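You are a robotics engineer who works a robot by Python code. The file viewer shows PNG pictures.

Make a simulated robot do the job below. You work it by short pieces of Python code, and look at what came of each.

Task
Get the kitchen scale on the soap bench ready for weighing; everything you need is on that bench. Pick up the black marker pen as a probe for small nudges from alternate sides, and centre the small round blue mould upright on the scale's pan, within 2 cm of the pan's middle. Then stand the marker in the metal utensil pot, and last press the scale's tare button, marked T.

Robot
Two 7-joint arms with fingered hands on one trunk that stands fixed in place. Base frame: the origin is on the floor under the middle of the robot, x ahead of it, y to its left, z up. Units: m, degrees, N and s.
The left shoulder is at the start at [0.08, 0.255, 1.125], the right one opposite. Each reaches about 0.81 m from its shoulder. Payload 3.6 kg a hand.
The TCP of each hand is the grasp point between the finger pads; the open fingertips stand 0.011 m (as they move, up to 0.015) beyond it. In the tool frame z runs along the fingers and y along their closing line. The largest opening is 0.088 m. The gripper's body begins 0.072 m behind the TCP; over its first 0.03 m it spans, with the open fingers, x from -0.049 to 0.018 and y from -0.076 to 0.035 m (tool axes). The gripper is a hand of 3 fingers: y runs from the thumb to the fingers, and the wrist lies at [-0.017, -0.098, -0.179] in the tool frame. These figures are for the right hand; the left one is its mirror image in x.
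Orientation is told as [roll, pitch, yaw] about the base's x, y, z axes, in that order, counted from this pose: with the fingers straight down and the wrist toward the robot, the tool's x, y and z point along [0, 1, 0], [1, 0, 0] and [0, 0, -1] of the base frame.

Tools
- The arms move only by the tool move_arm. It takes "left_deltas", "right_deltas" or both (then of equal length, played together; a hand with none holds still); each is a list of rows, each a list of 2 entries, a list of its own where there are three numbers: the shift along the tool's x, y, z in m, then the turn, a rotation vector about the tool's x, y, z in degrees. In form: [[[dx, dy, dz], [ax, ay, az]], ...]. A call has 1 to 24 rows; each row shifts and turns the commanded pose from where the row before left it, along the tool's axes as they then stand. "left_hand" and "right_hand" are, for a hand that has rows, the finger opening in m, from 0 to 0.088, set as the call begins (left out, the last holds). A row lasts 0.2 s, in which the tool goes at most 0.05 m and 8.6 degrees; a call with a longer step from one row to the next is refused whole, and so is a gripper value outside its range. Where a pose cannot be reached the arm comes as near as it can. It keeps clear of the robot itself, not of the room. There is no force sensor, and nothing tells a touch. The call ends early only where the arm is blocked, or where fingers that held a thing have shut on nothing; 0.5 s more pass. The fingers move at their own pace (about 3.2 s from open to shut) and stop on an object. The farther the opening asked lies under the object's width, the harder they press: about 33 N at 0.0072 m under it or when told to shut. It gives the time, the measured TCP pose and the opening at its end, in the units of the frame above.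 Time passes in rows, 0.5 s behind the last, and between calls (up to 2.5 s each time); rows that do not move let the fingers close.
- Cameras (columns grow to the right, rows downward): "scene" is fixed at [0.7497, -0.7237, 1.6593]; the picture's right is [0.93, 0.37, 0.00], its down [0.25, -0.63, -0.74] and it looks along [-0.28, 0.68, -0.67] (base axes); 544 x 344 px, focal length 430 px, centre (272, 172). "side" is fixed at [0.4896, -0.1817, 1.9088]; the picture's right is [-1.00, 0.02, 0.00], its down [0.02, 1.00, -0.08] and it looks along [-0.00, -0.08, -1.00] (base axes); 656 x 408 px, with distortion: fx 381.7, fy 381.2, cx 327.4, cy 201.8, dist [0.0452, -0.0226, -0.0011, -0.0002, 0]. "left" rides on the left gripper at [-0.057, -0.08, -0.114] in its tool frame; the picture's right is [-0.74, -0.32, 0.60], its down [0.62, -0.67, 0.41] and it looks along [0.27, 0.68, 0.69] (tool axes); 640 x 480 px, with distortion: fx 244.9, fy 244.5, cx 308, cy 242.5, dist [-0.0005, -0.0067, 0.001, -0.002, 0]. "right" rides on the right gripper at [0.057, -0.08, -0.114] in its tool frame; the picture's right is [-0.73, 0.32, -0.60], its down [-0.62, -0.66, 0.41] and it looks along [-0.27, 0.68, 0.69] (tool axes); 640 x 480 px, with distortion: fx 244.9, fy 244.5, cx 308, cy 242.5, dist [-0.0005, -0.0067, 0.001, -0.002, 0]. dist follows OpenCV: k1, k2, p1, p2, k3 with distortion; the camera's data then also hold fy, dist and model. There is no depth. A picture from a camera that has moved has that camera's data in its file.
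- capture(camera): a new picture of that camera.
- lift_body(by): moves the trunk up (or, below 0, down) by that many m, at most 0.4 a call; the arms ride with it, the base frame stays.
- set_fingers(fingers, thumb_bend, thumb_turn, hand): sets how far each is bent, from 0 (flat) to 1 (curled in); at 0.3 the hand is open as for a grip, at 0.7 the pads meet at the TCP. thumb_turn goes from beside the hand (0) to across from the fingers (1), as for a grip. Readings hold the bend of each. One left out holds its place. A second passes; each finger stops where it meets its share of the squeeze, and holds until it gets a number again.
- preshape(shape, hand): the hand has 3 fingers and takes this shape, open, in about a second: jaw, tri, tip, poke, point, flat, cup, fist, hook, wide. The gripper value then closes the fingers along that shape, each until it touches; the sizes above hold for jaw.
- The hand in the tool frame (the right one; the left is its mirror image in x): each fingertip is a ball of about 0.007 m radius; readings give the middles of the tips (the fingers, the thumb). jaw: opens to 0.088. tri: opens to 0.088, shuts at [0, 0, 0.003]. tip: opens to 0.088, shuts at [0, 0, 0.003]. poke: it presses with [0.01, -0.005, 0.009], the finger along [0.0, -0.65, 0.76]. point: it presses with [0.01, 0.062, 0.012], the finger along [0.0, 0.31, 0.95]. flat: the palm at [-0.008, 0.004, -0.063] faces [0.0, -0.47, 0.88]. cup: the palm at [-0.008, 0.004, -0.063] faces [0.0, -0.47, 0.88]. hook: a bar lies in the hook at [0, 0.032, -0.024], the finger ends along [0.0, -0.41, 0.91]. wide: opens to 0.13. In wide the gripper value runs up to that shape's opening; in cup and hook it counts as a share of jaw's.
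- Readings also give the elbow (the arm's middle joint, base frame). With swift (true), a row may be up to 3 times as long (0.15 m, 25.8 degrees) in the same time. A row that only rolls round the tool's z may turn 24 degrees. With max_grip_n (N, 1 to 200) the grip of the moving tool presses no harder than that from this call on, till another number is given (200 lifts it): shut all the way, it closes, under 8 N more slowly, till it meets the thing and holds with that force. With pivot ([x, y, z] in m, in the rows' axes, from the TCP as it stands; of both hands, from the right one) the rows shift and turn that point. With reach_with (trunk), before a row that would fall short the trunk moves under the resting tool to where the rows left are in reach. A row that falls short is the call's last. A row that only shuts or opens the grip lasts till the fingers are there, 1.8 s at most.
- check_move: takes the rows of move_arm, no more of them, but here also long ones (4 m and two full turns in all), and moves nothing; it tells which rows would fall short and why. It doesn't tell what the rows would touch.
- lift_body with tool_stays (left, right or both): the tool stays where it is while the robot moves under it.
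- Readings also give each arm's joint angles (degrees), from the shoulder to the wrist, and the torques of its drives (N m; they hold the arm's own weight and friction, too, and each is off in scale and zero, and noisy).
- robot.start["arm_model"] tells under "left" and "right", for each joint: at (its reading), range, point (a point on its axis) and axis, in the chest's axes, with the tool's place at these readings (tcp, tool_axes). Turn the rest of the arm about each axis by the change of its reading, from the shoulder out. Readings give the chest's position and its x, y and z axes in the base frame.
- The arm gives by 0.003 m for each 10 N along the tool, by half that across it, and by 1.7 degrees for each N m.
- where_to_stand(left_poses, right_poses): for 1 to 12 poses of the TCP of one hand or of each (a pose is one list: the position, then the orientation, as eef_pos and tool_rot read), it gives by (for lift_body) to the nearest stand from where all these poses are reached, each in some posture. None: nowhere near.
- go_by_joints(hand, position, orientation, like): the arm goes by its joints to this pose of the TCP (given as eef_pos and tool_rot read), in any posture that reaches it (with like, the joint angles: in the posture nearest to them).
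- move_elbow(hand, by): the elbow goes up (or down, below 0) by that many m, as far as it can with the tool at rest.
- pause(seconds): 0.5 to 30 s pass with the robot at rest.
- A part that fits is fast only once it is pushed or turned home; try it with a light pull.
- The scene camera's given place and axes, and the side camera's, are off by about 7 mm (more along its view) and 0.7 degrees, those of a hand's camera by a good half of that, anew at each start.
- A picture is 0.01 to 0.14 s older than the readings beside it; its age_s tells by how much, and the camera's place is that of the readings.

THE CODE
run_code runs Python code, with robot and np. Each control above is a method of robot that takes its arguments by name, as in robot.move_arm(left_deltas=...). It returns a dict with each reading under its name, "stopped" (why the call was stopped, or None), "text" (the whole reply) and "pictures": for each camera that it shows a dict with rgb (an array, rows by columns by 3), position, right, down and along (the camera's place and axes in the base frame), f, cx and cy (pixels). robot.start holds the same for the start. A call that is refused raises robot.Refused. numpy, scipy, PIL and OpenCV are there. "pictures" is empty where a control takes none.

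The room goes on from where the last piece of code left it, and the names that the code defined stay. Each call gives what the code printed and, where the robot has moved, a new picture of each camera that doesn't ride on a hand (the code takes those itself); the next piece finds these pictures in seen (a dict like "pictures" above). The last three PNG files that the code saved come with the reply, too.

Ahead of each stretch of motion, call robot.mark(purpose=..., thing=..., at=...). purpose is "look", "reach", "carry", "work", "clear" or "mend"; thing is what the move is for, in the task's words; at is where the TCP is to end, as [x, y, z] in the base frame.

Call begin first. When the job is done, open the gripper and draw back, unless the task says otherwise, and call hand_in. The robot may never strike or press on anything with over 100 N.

Request:
begin()

```text
The code runs in /workdir/runs/start0.
clock: 0.0
left_eef_pos: [0.4743, 0.0195, 1.2817]
left_tool_rot: [0.1, 0.1, 0.0]
left_width: 0.0877
left_shape: jaw
left_bend: [0.3, 0.3, 0.97]
left_fingertips: [[-0.0094, 0.0505, 0.0041], [0.0089, 0.0511, 0.0028], [0.0, -0.0512, 0.0011]]
left_joint angles: [128.9, 7.9, -61.7, 80.6, 77.5, -115.4, 68.2]
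left_joint torques: [11.47, 1.3, 4.39, -2.8, -0.37, 0.11, 0.06]
left_elbow: [0.3454, 0.2758, 1.2939]
right_eef_pos: [0.3873, -0.3883, 1.3269]
right_tool_rot: [0.0, 0.2, 0.0]
right_width: 0.0876
right_shape: jaw
right_bend: [0.3, 0.3, 0.97]
right_fingertips: [[0.0101, 0.0508, 0.0025], [-0.0097, 0.0513, 0.0026], [0.0003, -0.0503, 0.0007]]
right_joint angles: [18.2, 128.7, 33.6, 91.8, 123.6, -88.6, 21.7]
right_joint torques: [3.67, 7.76, 2.94, -3.61, -0.15, 0.51, 0.05]
right_elbow: [0.0693, -0.4886, 1.3384]
trunk travel left (down, up): [-0.269, 0.488]
chest position: [0.0648, -0.001, 1.1266]
chest axes: [[0.9873, 0.0002, -0.1587], [0.0, 1.0, 0.001], [0.1587, -0.001, 0.9873]]
at 0 s; pictures: scene, side
```

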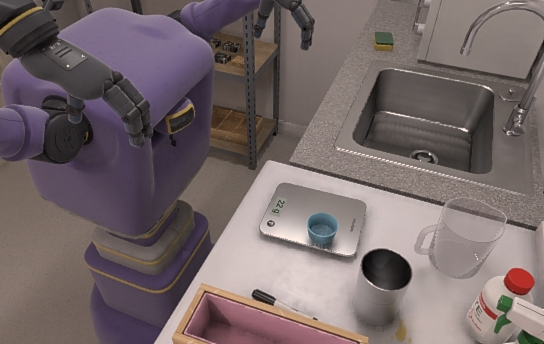

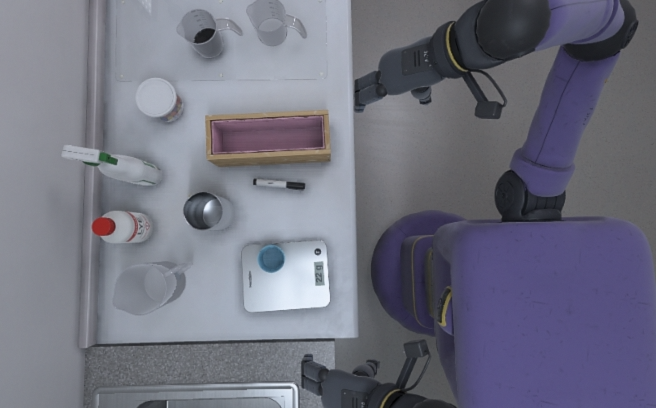

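```python
import numpy as np, cv2
from PIL import Image
s=robot.start
for k,v in s.items():
    if k not in('pictures',): print(k, v)
for c,p in s['pictures'].items():
    print(c,{k:(v if k!='rgb' else v.shape) for k,v in p.items()})
def crop(p,box,sc,name):
    im=Image.fromarray(np.asarray(p['rgb']).astype('uint8')).crop(box)
    im=im.resize((im.width*sc,im.height*sc),Image.BICUBIC); im.save(name)
crop(s['pictures']['side'],(170,100,370,340),5,'a.png')
crop(s['pictures']['scene'],(220,160,450,344),5,'b.png')
```

```text
stopped None
text clock: 0.0
left_eef_pos: [0.4743, 0.0195, 1.2817]
left_tool_rot: [0.1, 0.1, 0.0]
left_width: 0.0877
left_shape: jaw
left_bend: [0.3, 0.3, 0.97]
left_fingertips: [[-0.0094, 0.0505, 0.0041], [0.0089, 0.0511, 0.0028], [0.0, -0.0512, 0.0011]]
left_joint angles: [128.9, 7.9, -61.7, 80.6, 77.5, -115.4, 68.2]
left_joint torques: [11.47, 1.3, 4.39, -2.8, -0.37, 0.11, 0.06]
left_elbow: [0.3454, 0.2758, 1.2939]
right_eef_pos: [0.3873, -0.3883, 1.3269]
right_tool_rot: [0.0, 0.2, 0.0]
right_width: 0.0876
right_shape: jaw
right_bend: [0.3, 0.3, 0.97]
right_fingertips: [[0.0101, 0.0508, 0.0025], [-0.0097, 0.0513, 0.0026], [0.0003, -0.0503, 0.0007]]
right_joint angles: [18.2, 128.7, 33.6, 91.8, 123.6, -88.6, 21.7]
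right_joint torques: [3.67, 7.76, 2.94, -3.61, -0.15, 0.51, 0.05]
right_elbow: [0.0693, -0.4886, 1.3384]
trunk travel left (down, up): [-0.269, 0.488]
chest position: [0.0648, -0.001, 1.1266]
chest axes: [[0.9873, 0.0002, -0.1587], [0.0, 1.0, 0.001], [0.1587, -0.001, 0.9873]]
clock 0.0
left_eef_pos [0.4743, 0.0195, 1.2817]
left_tool_rot [0.1, 0.1, 0.0]
left_width 0.0877
left_shape jaw
left_bend [0.3, 0.3, 0.97]
left_fingertips [[-0.0094, 0.0505, 0.0041], [0.0089, 0.0511, 0.0028], [0.0, -0.0512, 0.0011]]
left_joint angles [128.9, 7.9, -61.7, 80.6, 77.5, -115.4, 68.2]
left_joint torques [11.47, 1.3, 4.39, -2.8, -0.37, 0.11, 0.06]
left_elbow [0.3454, 0.2758, 1.2939]
right_eef_pos [0.3873, -0.3883, 1.3269]
right_tool_rot [0.0, 0.2, 0.0]
right_width 0.0876
right_shape jaw
right_bend [0.3, 0.3, 0.97]
right_fingertips [[0.0101, 0.0508, 0.0025], [-0.0097, 0.0513, 0.0026], [0.0003, -0.0503, 0.0007]]
right_joint angles [18.2, 128.7, 33.6, 91.8, 123.6, -88.6, 21.7]
right_joint torques [3.67, 7.76, 2.94, -3.61, -0.15, 0.51, 0.05]
right_elbow [0.0693, -0.4886, 1.3384]
trunk travel left (down, up) [-0.269, 0.488]
chest position [0.0648, -0.001, 1.1266]
chest axes [[0.9873, 0.0002, -0.1587], [0.0, 1.0, 0.001], [0.1587, -0.001, 0.9873]]
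arm_model {'left': {'at': [128.94, 7.88, -61.74, 80.64, 77.52, -115.41, 68.17], 'range': [[-66.0, 170.0], [-23.0, 147.0], [-147.0, 147.0], [2.0, 144.0], [-164.0, 164.0], [-115.0, 115.0], [-172.0, 172.0]], 'point': [[0.0165, 0.1878, 0.0003], [0.0165, 0.2558, 0.0002], [0.0885, 0.2687, 0.0587], [0.2503, 0.2733, 0.2081], [0.2663, 0.2042, 0.2738], [0.2511, 0.0401, 0.3796], [0.2908, 0.0401, 0.3415]], 'axis': [[-0.0002, -1.0, 0.001], [-0.6309, 0.0009, 0.7759], [-0.7685, -0.1377, -0.6248], [0.606, -0.4698, -0.6419], [0.0774, 0.838, -0.5402], [-0.642, -0.3726, -0.67], [-0.7222, 0.0006, 0.6917]], 'slides': [False, False, False, False, False, False, False], 'tcp': [0.3764, 0.0232, 0.2187], 'tool_axes': [[-0.0002, 1.0, -0.001], [0.987, 0.0003, 0.1605], [0.1605, -0.0009, -0.987]]}, 'right': {'at': [18.18, 128.72, 33.61, 91.76, 123.63, -88.55, 21.66], 'range': [[-66.0, 170.0], [-23.0, 147.0], [-147.0, 147.0], [2.0, 144.0], [-164.0, 164.0], [-115.0, 115.0], [-172.0, 172.0]], 'point': [[0.0165, -0.1854, 0.0007], [0.0164, -0.2534, 0.0007], [-0.002, -0.3264, 0.0564], [-0.026, -0.4865, 0.2058], [0.0297, -0.4748, 0.284], [0.1591, -0.4022, 0.4119], [0.1988, -0.4021, 0.3738]], 'axis': [[-0.0002, -1.0, 0.001], [-0.9491, -0.0002, -0.3148], [-0.1971, -0.7795, 0.5945], [-0.7299, 0.5215, 0.4419], [0.6603, 0.3707, 0.6532], [0.257, -0.9287, 0.2672], [0.7221, 0.0008, -0.6918]], 'slides': [False, False, False, False, False, False, False], 'tcp': [0.2843, -0.3853, 0.2509], 'tool_axes': [[-0.0018, 1.0, -0.0008], [0.987, 0.0019, 0.1604], [0.1604, -0.0005, -0.987]]}}
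scene {'position': array([ 0.7497, -0.7237,  1.6593]), 'right': array([0.9275, 0.3738, 0.    ]), 'down': array([ 0.2522, -0.6257, -0.7381]), 'along': array([-0.2759,  0.6846, -0.6746]), 'f': 429.8, 'cx': 272.0, 'cy': 172.0, 'age_s': 0.033, 'rgb': (344, 544, 3)}
right {'position': array([ 0.3082, -0.3308,  1.4412]), 'right': array([ 0.3201, -0.7341,  0.5988]), 'down': array([-0.6624, -0.6253, -0.4126]), 'along': array([ 0.6774, -0.2646, -0.6864]), 'f': 244.9, 'cx': 308.0, 'cy': 242.5, 'fy': 244.5, 'dist': array([-0.0005, -0.0067,  0.001 , -0.002 ,  0.    ]), 'model': 'radial', 'age_s': 0.024, 'rgb': (480, 640, 3)}
left {'position': array([ 0.3943, -0.0346,  1.3955]), 'right': array([-0.3194, -0.7341, -0.5992]), 'down': array([-0.6657,  0.6238, -0.4095]), 'along': array([ 0.6744,  0.2682, -0.6879]), 'f': 244.9, 'cx': 308.0, 'cy': 242.5, 'fy': 244.5, 'dist': array([-0.0005, -0.0067,  0.001 , -0.002 ,  0.    ]), 'model': 'radial', 'age_s': 0.04, 'rgb': (480, 640, 3)}
side {'position': array([ 0.4896, -0.1817,  1.9088]), 'right': array([-0.9998,  0.0175,  0.    ]), 'down': array([ 0.0174,  0.9966, -0.0799]), 'along': array([-0.0014, -0.0799, -0.9968]), 'f': 381.7, 'cx': 327.4, 'cy': 201.8, 'fy': 381.2, 'dist': array([ 0.0452, -0.0226, -0.0011, -0.0002,  0.    ]), 'model': 'radial', 'age_s': 0.016, 'rgb': (408, 656, 3)}
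at 0 s; pictures: a.png, b.png
```

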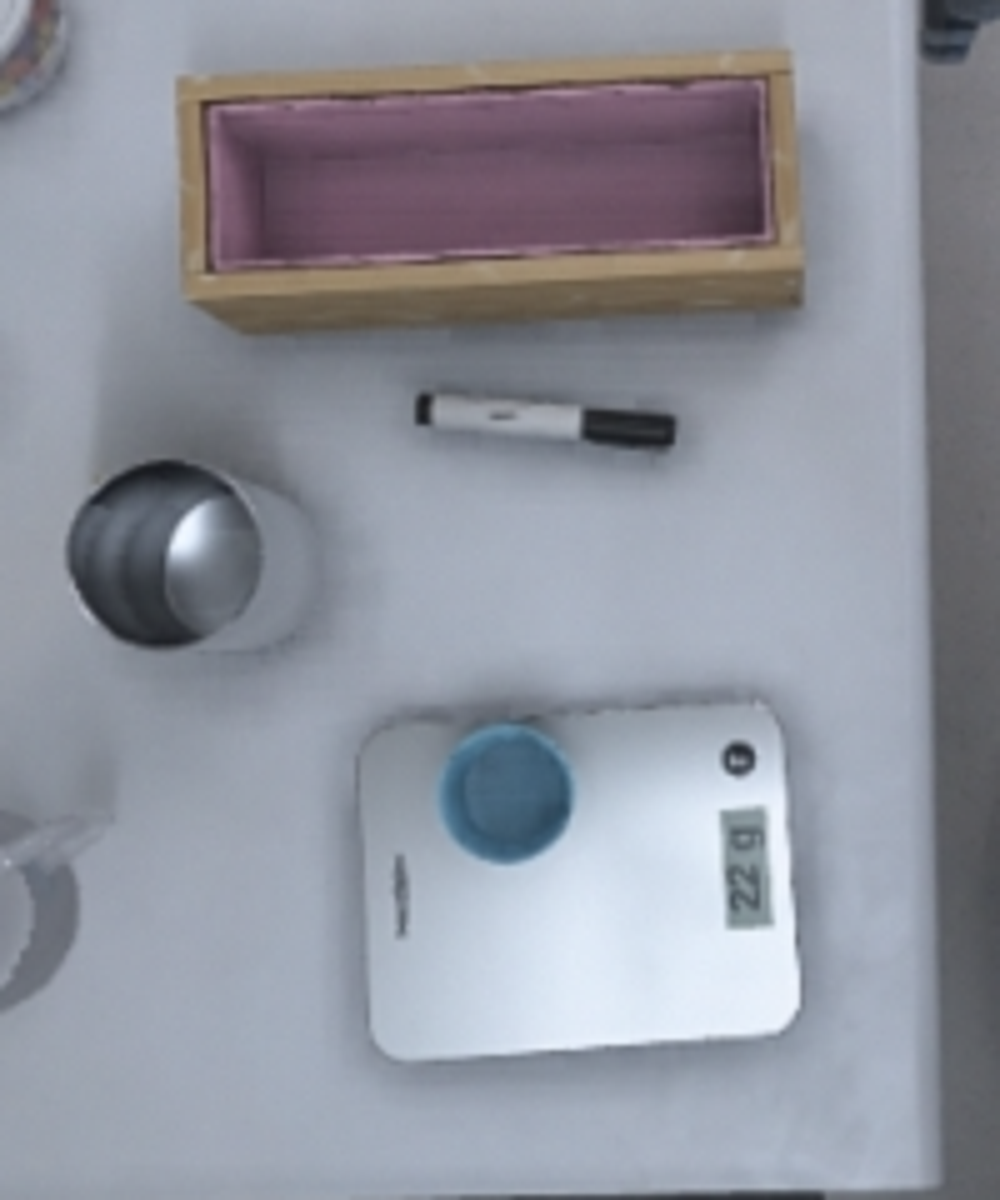

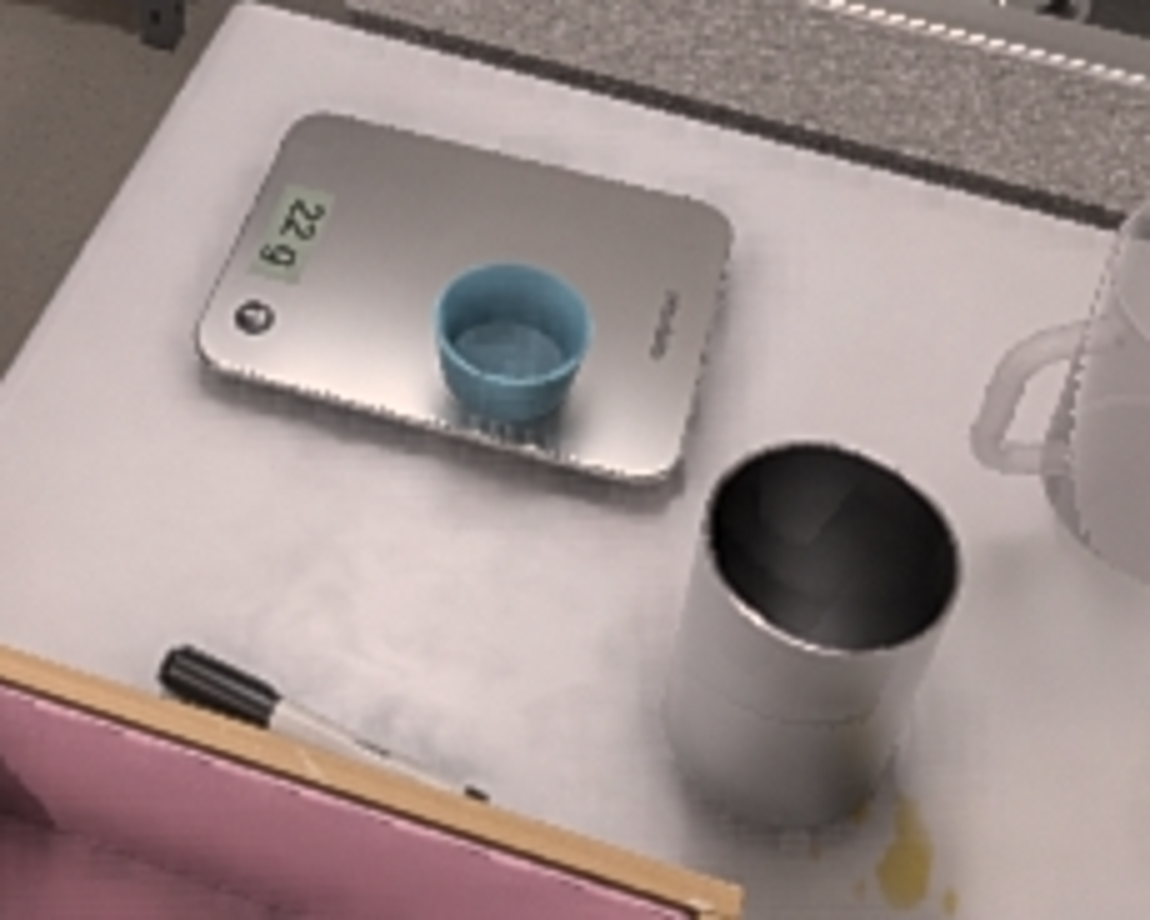

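```python
P0=s['pictures']
crop(P0['right'],(0,0,640,480),2,'a.png')
crop(P0['left'],(0,0,640,480),2,'b.png')
def Kmat(p): return np.array([[p['f'],0,p['cx']],[0,p.get('fy',p['f']),p['cy']],[0,0,1.]])
def Rc(p): return np.array([p['right'],p['down'],p['along']])
def ray(p,uv):
    d=np.array(p.get('dist',np.zeros(5)),float)
    n=cv2.undistortPoints(np.array([[uv]],float),Kmat(p),d)[0,0]
    v=Rc(p).T@np.array([n[0],n[1],1]); return np.array(p['position']),v/np.linalg.norm(v)
def proj(p,X):
    X=np.atleast_2d(X).astype(float)
    c=(X-p['position'])@Rc(p).T
    return cv2.projectPoints(c,np.zeros(3),np.zeros(3),Kmat(p),np.array(p.get('dist',np.zeros(5)),float))[0][:,0]
def tri(obs):
    A=np.zeros((3,3));b=np.zeros(3);rs=[]
    for p,uv in obs:
        o,v=ray(p,uv);M=np.eye(3)-np.outer(v,v);A+=M;b+=M@o;rs.append((o,M))
    X=np.linalg.solve(A,b)
    return X.round(4),[round(float(np.linalg.norm(M@(X-o))),4) for o,M in rs]
def onz(p,uv,z):
    o,v=ray(p,uv);return (o+v*(z-o[2])/v[2]).round(4)
sd=lambda x,y:(170+x/5-0.5,100+y/5-0.5)
sc=lambda x,y:(220+x/5-0.5,160+y/5-0.5)
for n,a,b in [('T',(739,759),(254,317)),('mould rim',(506,792),(514,324)),('pot rim',(165,553),(833,546)),('cap end',(676,431),(170,668)),('cap/white',(582,424),(272,704)),('tail',(417,409),(488,800)),('logo',(401,895),(665,325)),('bench corner',(940,1185),(240,3)),('disp',(747,868),(292,234))]:
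    print(n,tri([(P0['side'],sd(*a)),(P0['scene'],sc(*b))]))
```

```text
T (array([ 0.5127, -0.1355,  0.9256]), [0.0039, 0.0039])
mould rim (array([ 0.6273, -0.1227,  0.957 ]), [0.0035, 0.0035])
pot rim (array([ 0.7729, -0.239 ,  1.0278]), [0.0031, 0.0031])
cap end (array([ 0.5448, -0.3062,  0.9126]), [0.0025, 0.0025])
cap/white (array([ 0.5915, -0.3102,  0.9218]), [0.0042, 0.0042])
tail (array([ 0.6787, -0.3184,  0.9225]), [0.0023, 0.0023])
logo (array([ 0.6848, -0.07  ,  0.9247]), [0.0041, 0.0041])
bench corner (array([0.4145, 0.0838, 0.9039]), [0.003, 0.003])
disp (array([ 0.5095, -0.0802,  0.9237]), [0.0039, 0.0039])
at 0 s; pictures: a.png, b.png
```

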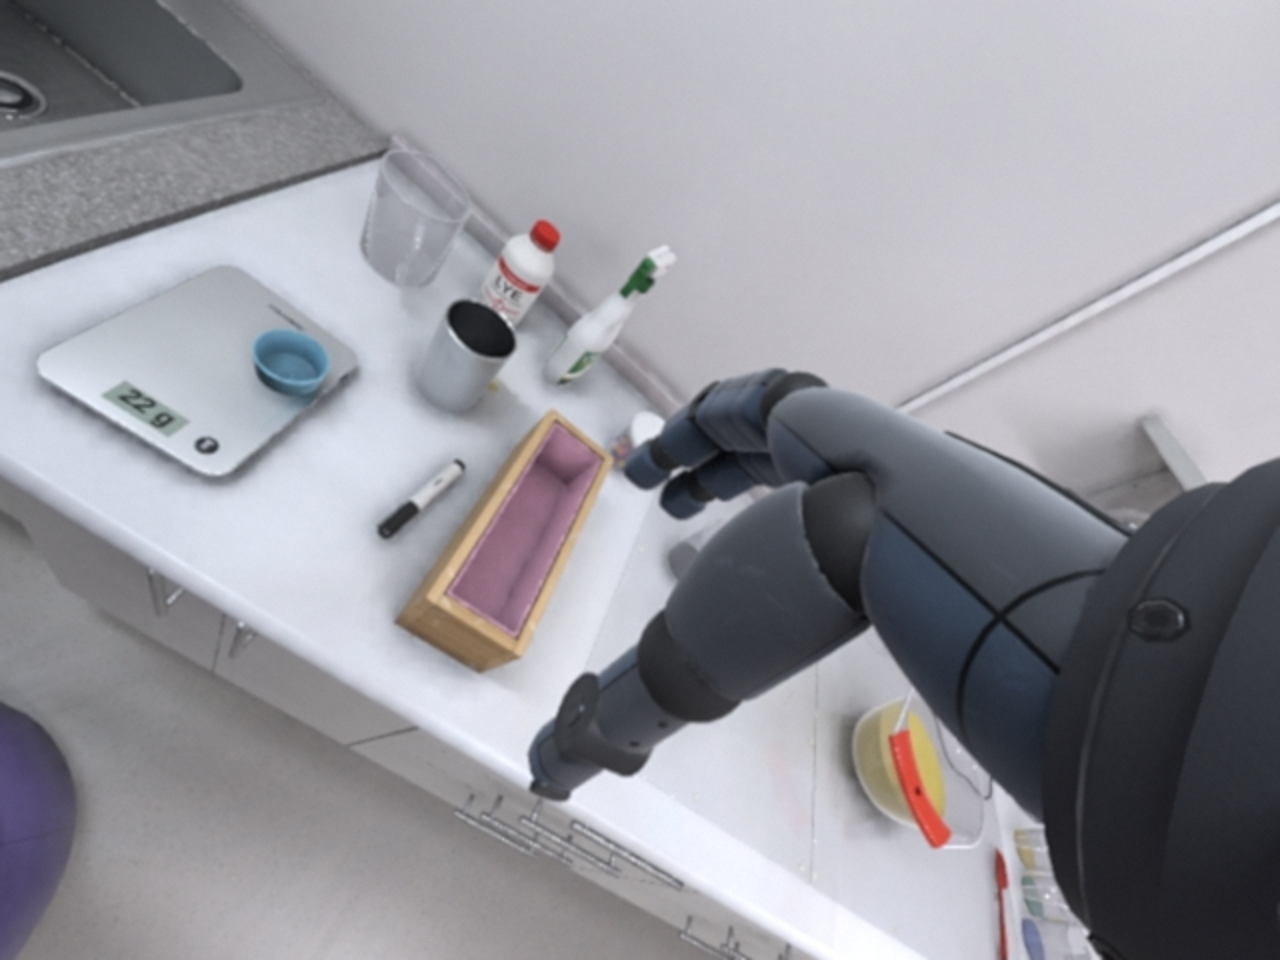

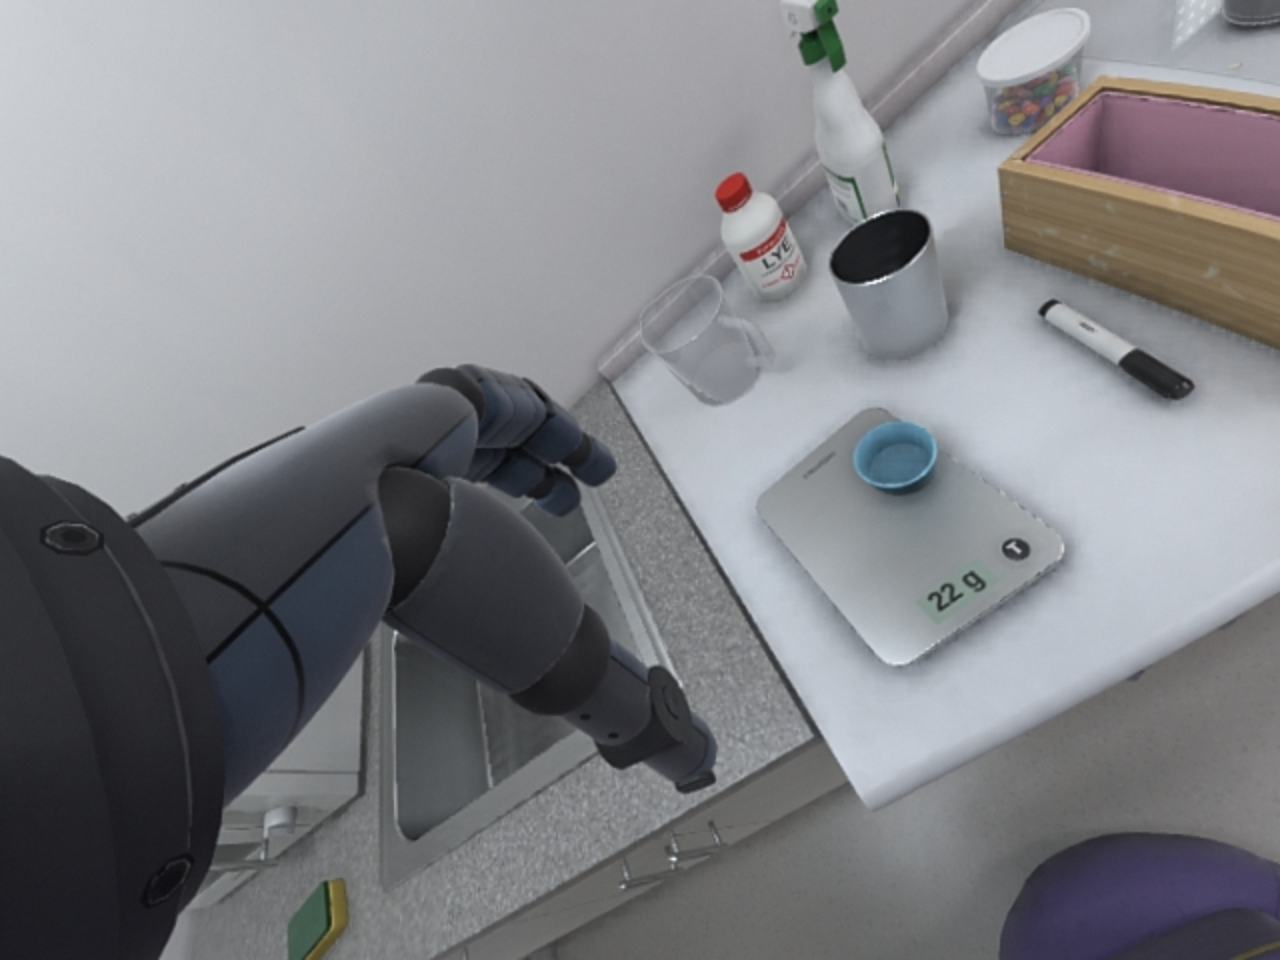

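```python
crop(P0['right'],(0,110,320,350),4,'a.png')
crop(P0['left'],(360,20,640,350),4,'b.png')
crop(P0['scene'],(150,150,450,344),4,'c.png')
```

```text
at 0 s; pictures: a.png, b.png, c.png
```

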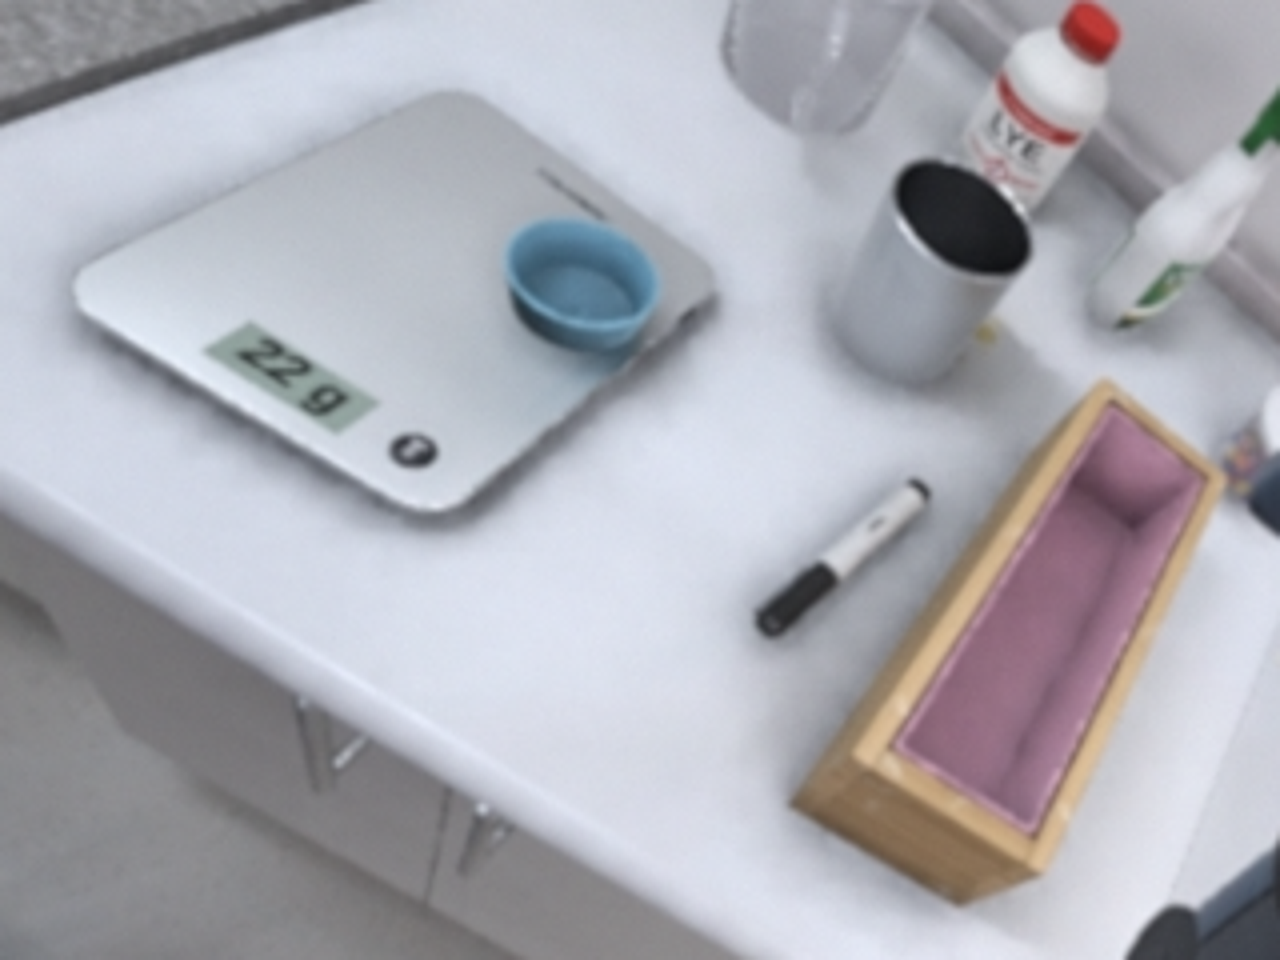

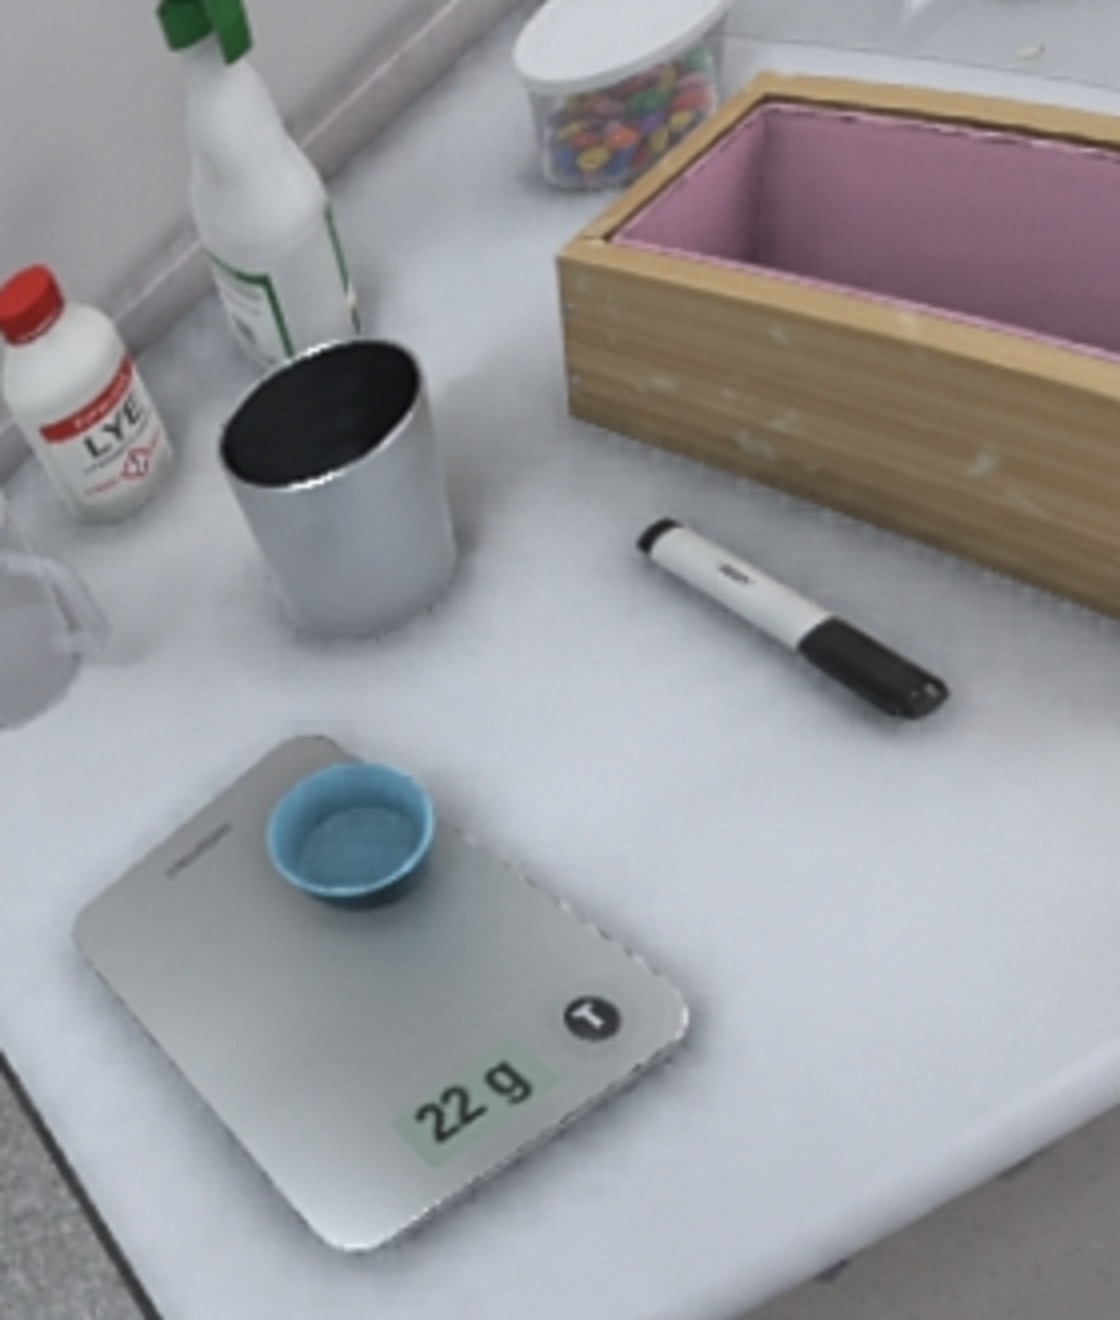

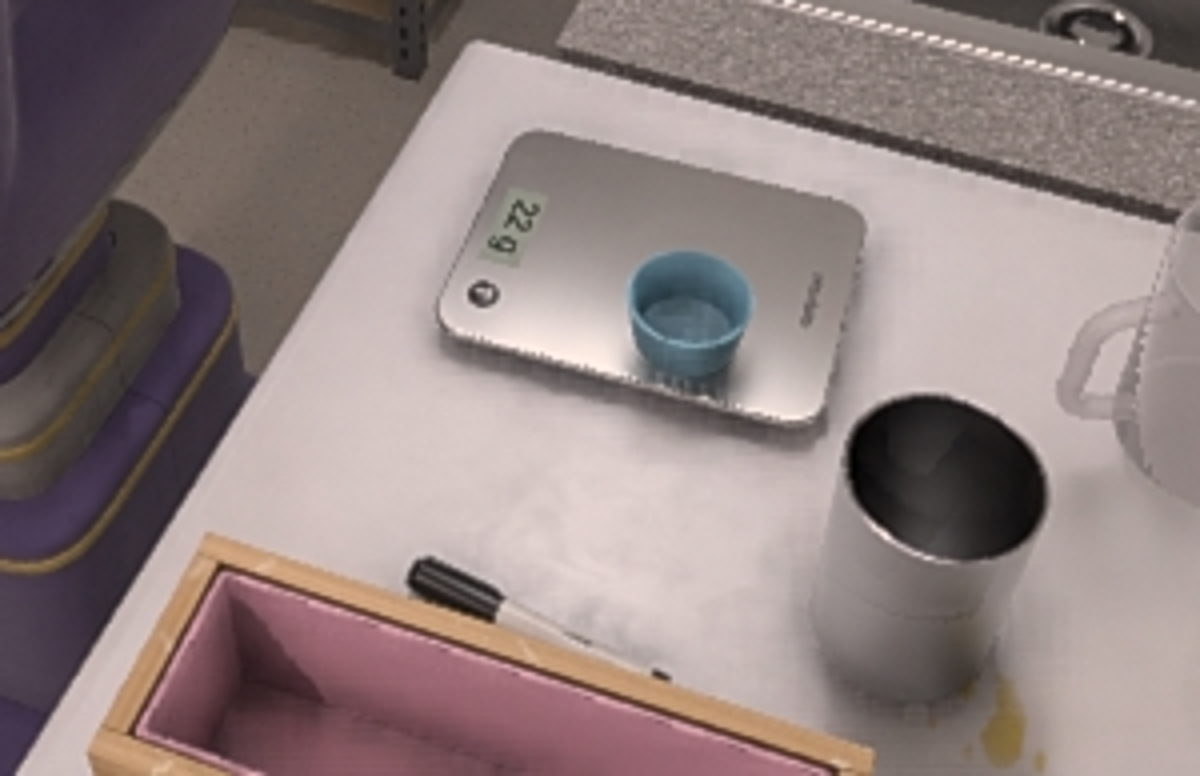

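```python
from scipy.optimize import least_squares
from scipy.spatial.transform import Rotation as Rot
rr=lambda x,y:(x/4-0.5,110+y/4-0.5)
ll=lambda x,y:(360+x/4-0.5,20+y/4-0.5)
s4=lambda x,y:(150+x/4-0.5,150+y/4-0.5)
h2=lambda x,y:(x/2-0.5,y/2-0.5)
OBS={
'T':dict(side=sd(739,759),scene=sc(254,317),right=rr(413,450),left=ll(592,1018)),
'mould':dict(side=sd(506,792),scene=sc(514,324),right=rr(582,276),left=ll(351,830)),
'pot':dict(side=sd(165,553),scene=sc(833,546),right=rr(962,217),left=ll(321,413)),
'logo':dict(side=sd(401,895),scene=sc(665,325),right=rr(573,193),left=ll(198,850)),
'disp':dict(side=sd(747,868),scene=sc(292,234),right=rr(292,377),left=ll(477,1103)),
'boxA':dict(side=sd(186,299),scene=s4(872,749),right=rr(1104,378),left=ll(558,256)),
'boxB':dict(side=sd(803,268),scene=s4(208,535),right=rr(856,757)),
'boxC':dict(side=sd(791,50),scene=s4(89,752),right=rr(1044,872)),
'boxD':dict(side=sd(178,78),right=rr(1226,478),left=ll(762,72)),
'boxAlow':dict(side=sd(243,335),left=ll(570,413)),
'boxBlow':dict(side=sd(801,306),right=rr(790,803)),
'mlabel':dict(side=sd(503,415),right=rr(877,525),left=ll(734,573)),
'corner':dict(side=sd(940,1185),scene=s4(470,42),left=h2(868,803)),
'lye':dict(side=(101,226.5),scene=(520,277.5),right=rr(1094,26),left=ll(24,291)),
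}
cams=['side','scene','right','left']
def adj(p,v):
    q=dict(p);R=Rot.from_rotvec(v[3:]).as_matrix()
    q['position']=np.array(p['position'])+v[:3]
    for k in('right','down','along'): q[k]=R@np.array(p[k])
    return q
names=list(OBS)
X0=np.array([tri([(P0[c],uv) for c,uv in OBS[n].items()])[0] for n in names])
def res(x):
    r=[]
    C={c:adj(P0[c],x[6*i:6*i+6]) for i,c in enumerate(cams)}
    X=x[24:].reshape(-1,3)
    for j,n in enumerate(names):
        for c,uv in OBS[n].items():
            r+=list((proj(C[c],X[j])[0]-uv)/(0.5 if n not in('corner','lye') else 1.5))
    for i,c in enumerate(cams):
        k=1 if i<2 else 0.55
        r+=list(x[6*i:6*i+3]/(0.005*k))+list(x[6*i+3:6*i+6]/np.radians(0.45*k))
    return np.array(r)
sol=least_squares(res,np.r_[np.zeros(24),X0.ravel()],x_scale=0.01)
print(sol.cost)
CAL={c:sol.x[6*i:6*i+6] for i,c in enumerate(cams)}
for c in cams: print(c,(CAL[c][:3]*1000).round(1),np.degrees(CAL[c][3:]).round(2))
C0={c:adj(P0[c],CAL[c]) for c in cams}
XX=dict(zip(names,sol.x[24:].reshape(-1,3)))
cov=np.linalg.inv(sol.jac.T@sol.jac);sg=np.sqrt(np.diag(cov))[24:].reshape(-1,3)
for j,n in enumerate(names): print(n,XX[n].round(4),(sg[j]*1000).round(1),[ (c,(proj(C0[c],XX[n])[0]-uv).round(1).tolist()) for c,uv in OBS[n].items()])
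print('cap end',tri([(C0['side'],sd(676,431)),(C0['right'],rr(769,626)),(C0['left'],ll(928,698)),(C0['scene'],s4(415,574))]))
print('cap/white',tri([(C0['side'],sd(582,424)),(C0['right'],rr(828,572)),(C0['left'],ll(820,636)),(C0['scene'],s4(497,607))]))
print('tail',tri([(C0['side'],sd(417,409)),(C0['right'],rr(920,489)),(C0['left'],ll(655,534))]))
```

```text
14.843218658368453
side [ 2.6 -2.7 -4.7] [-0.17 -0.11  0.24]
scene [ 5.2 -4.8 -0.6] [-0.34 -0.52 -0.23]
right [-1.6  4.   0.7] [ 0.18 -0.04  0.16]
left [-0.8 -1.7  0.9] [-0.14  0.09 -0.13]
T [ 0.5212 -0.1384  0.9103] [2.5 2.5 5.2] [('side', [-0.1, 0.2]), ('scene', [0.2, 0.0]), ('right', [-0.1, 0.1]), ('left', [0.2, -0.1])]
mould [ 0.6358 -0.1247  0.9403] [2.9 2.5 4.9] [('side', [0.3, 0.3]), ('scene', [-0.3, 0.4]), ('right', [0.2, -0.2]), ('left', [-0.2, -0.1])]
pot [ 0.7827 -0.2426  1.0157] [3.4 2.4 4.1] [('side', [0.2, 0.0]), ('scene', [-0.3, -0.1]), ('right', [0.7, 0.5]), ('left', [-0.6, 0.1])]
logo [ 0.6952 -0.0719  0.9096] [3.3 2.8 5.3] [('side', [-0.1, 0.0]), ('scene', [0.3, -0.1]), ('right', [-0.3, 0.2]), ('left', [0.3, -0.2])]
disp [ 0.5176 -0.0833  0.9094] [2.6 2.6 5.4] [('side', [-0.1, -0.1]), ('scene', [-0.1, -0.2]), ('right', [-0.1, 0.3]), ('left', [-0.2, -0.1])]
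boxA [ 0.7815 -0.3666  0.9926] [3.4 2.6 4.2] [('side', [0.3, 0.0]), ('scene', [0.3, 0.1]), ('right', [-0.4, -0.4]), ('left', [0.3, -0.1])]
boxB [ 0.4853 -0.3796  0.9936] [2.4 2.4 4.4] [('side', [-0.2, -0.6]), ('scene', [-0.1, 0.1]), ('right', [-0.4, -0.3])]
boxC [ 0.4896 -0.4857  0.9941] [2.5 2.8 4.3] [('side', [-0.1, -0.0]), ('scene', [0.0, -0.1]), ('right', [-0.0, 0.1])]
boxD [ 0.7875 -0.4753  0.9915] [3.8 3.1 4.8] [('side', [-0.1, 0.1]), ('right', [0.2, -0.2]), ('left', [0.2, 0.1])]
boxAlow [ 0.7834 -0.3675  0.8918] [4.1 3.1 6.1] [('side', [0.1, -0.2]), ('left', [-0.1, -0.0])]
boxBlow [ 0.4854 -0.3784  0.8958] [2.8 2.8 7.3] [('side', [0.0, 0.0]), ('right', [0.0, 0.0])]
mlabel [ 0.6437 -0.32    0.9066] [3.1 2.6 5.3] [('side', [-0.2, 0.1]), ('right', [0.1, -0.1]), ('left', [0.2, 0.1])]
corner [0.423  0.0807 0.8901] [2.9 4.7 9.6] [('side', [-1.2, -0.2]), ('scene', [-0.0, -0.3]), ('left', [0.2, 0.5])]
lye [ 0.9885 -0.2084  1.0556] [4.9 3.2 4.8] [('side', [0.7, -0.7]), ('scene', [0.1, 0.3]), ('right', [0.4, -1.0]), ('left', [-0.5, 0.5])]
cap end (array([ 0.5539, -0.3119,  0.9019]), [0.0016, 0.0005, 0.0009, 0.0006])
cap/white (array([ 0.6004, -0.3154,  0.9031]), [0.0016, 0.0012, 0.0013, 0.0015])
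tail (array([ 0.6895, -0.3255,  0.8978]), [0.0004, 0.0001, 0.0005])
at 0 s; pictures: none, as the robot has not moved
```

```python
crop(P0['scene'],(0,0,200,170),6,'a.png')
crop(P0['side'],(340,0,560,140),6,'b.png')
im1=Image.fromarray(P0['scene']['rgb']).crop((230,0,340,60)).resize((1100,600),Image.BICUBIC)
im2=Image.fromarray(P0['side']['rgb']).crop((290,330,450,408)).resize((1120,546),Image.BICUBIC)
im=Image.new('RGB',(1120,1146));im.paste(im1,(0,0));im.paste(im2,(0,600));im.save('c.png')
zp=0.9095
for n,pts,c,f in [('side',[(450,717),(700,705),(785,760),(801,990),(740,1039),(420,1062),(368,1000),(357,780)],'side',sd),('left',[(470,838),(660,975),(660,1066),(400,1234),(300,1218),(95,968),(110,885),(270,756)],'left',ll),('right',[(680,322),(490,487),(380,498),(110,332),(120,253),(400,105),(500,110),(690,252)],'right',rr)]:
    print(n);print(np.array([onz(C0[c],f(*q),zp) for q in pts])[:,:2].tolist())
print('mould rim',[onz(C0['side'],sd(*q),0.9403) for q in [(440,792),(573,792),(506,722),(506,862)]])
print('pot rim',[onz(C0['side'],sd(*q),1.0157) for q in [(67,553),(263,553),(165,458),(165,648)]])
```

```text
side
[[0.6701, -0.1625], [0.5408, -0.1669], [0.4971, -0.138], [0.4904, -0.0212], [0.5218, 0.0028], [0.6846, 0.0118], [0.7113, -0.0195], [0.7178, -0.1309]]
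left
[[0.6131, -0.1625], [0.5214, -0.1673], [0.4941, -0.1414], [0.4908, -0.0255], [0.5157, 0.0033], [0.675, 0.0107], [0.7117, -0.0236], [0.715, -0.1315]]
right
[[0.6708, -0.1622], [0.528, -0.1718], [0.4951, -0.1472], [0.49, -0.0301], [0.5201, -0.0019], [0.6715, 0.0101], [0.7104, -0.0135], [0.7152, -0.1335]]
mould rim [array([ 0.6695, -0.126 ,  0.9403]), array([ 0.6031, -0.125 ,  0.9403]), array([ 0.6366, -0.1603,  0.9403]), array([ 0.6365, -0.0909,  0.9403])]
pot rim [array([ 0.8282, -0.2433,  1.0157]), array([ 0.7379, -0.2421,  1.0157]), array([ 0.7837, -0.2871,  1.0157]), array([ 0.7825, -0.1986,  1.0157])]
at 0 s; pictures: a.png, b.png, c.png
```

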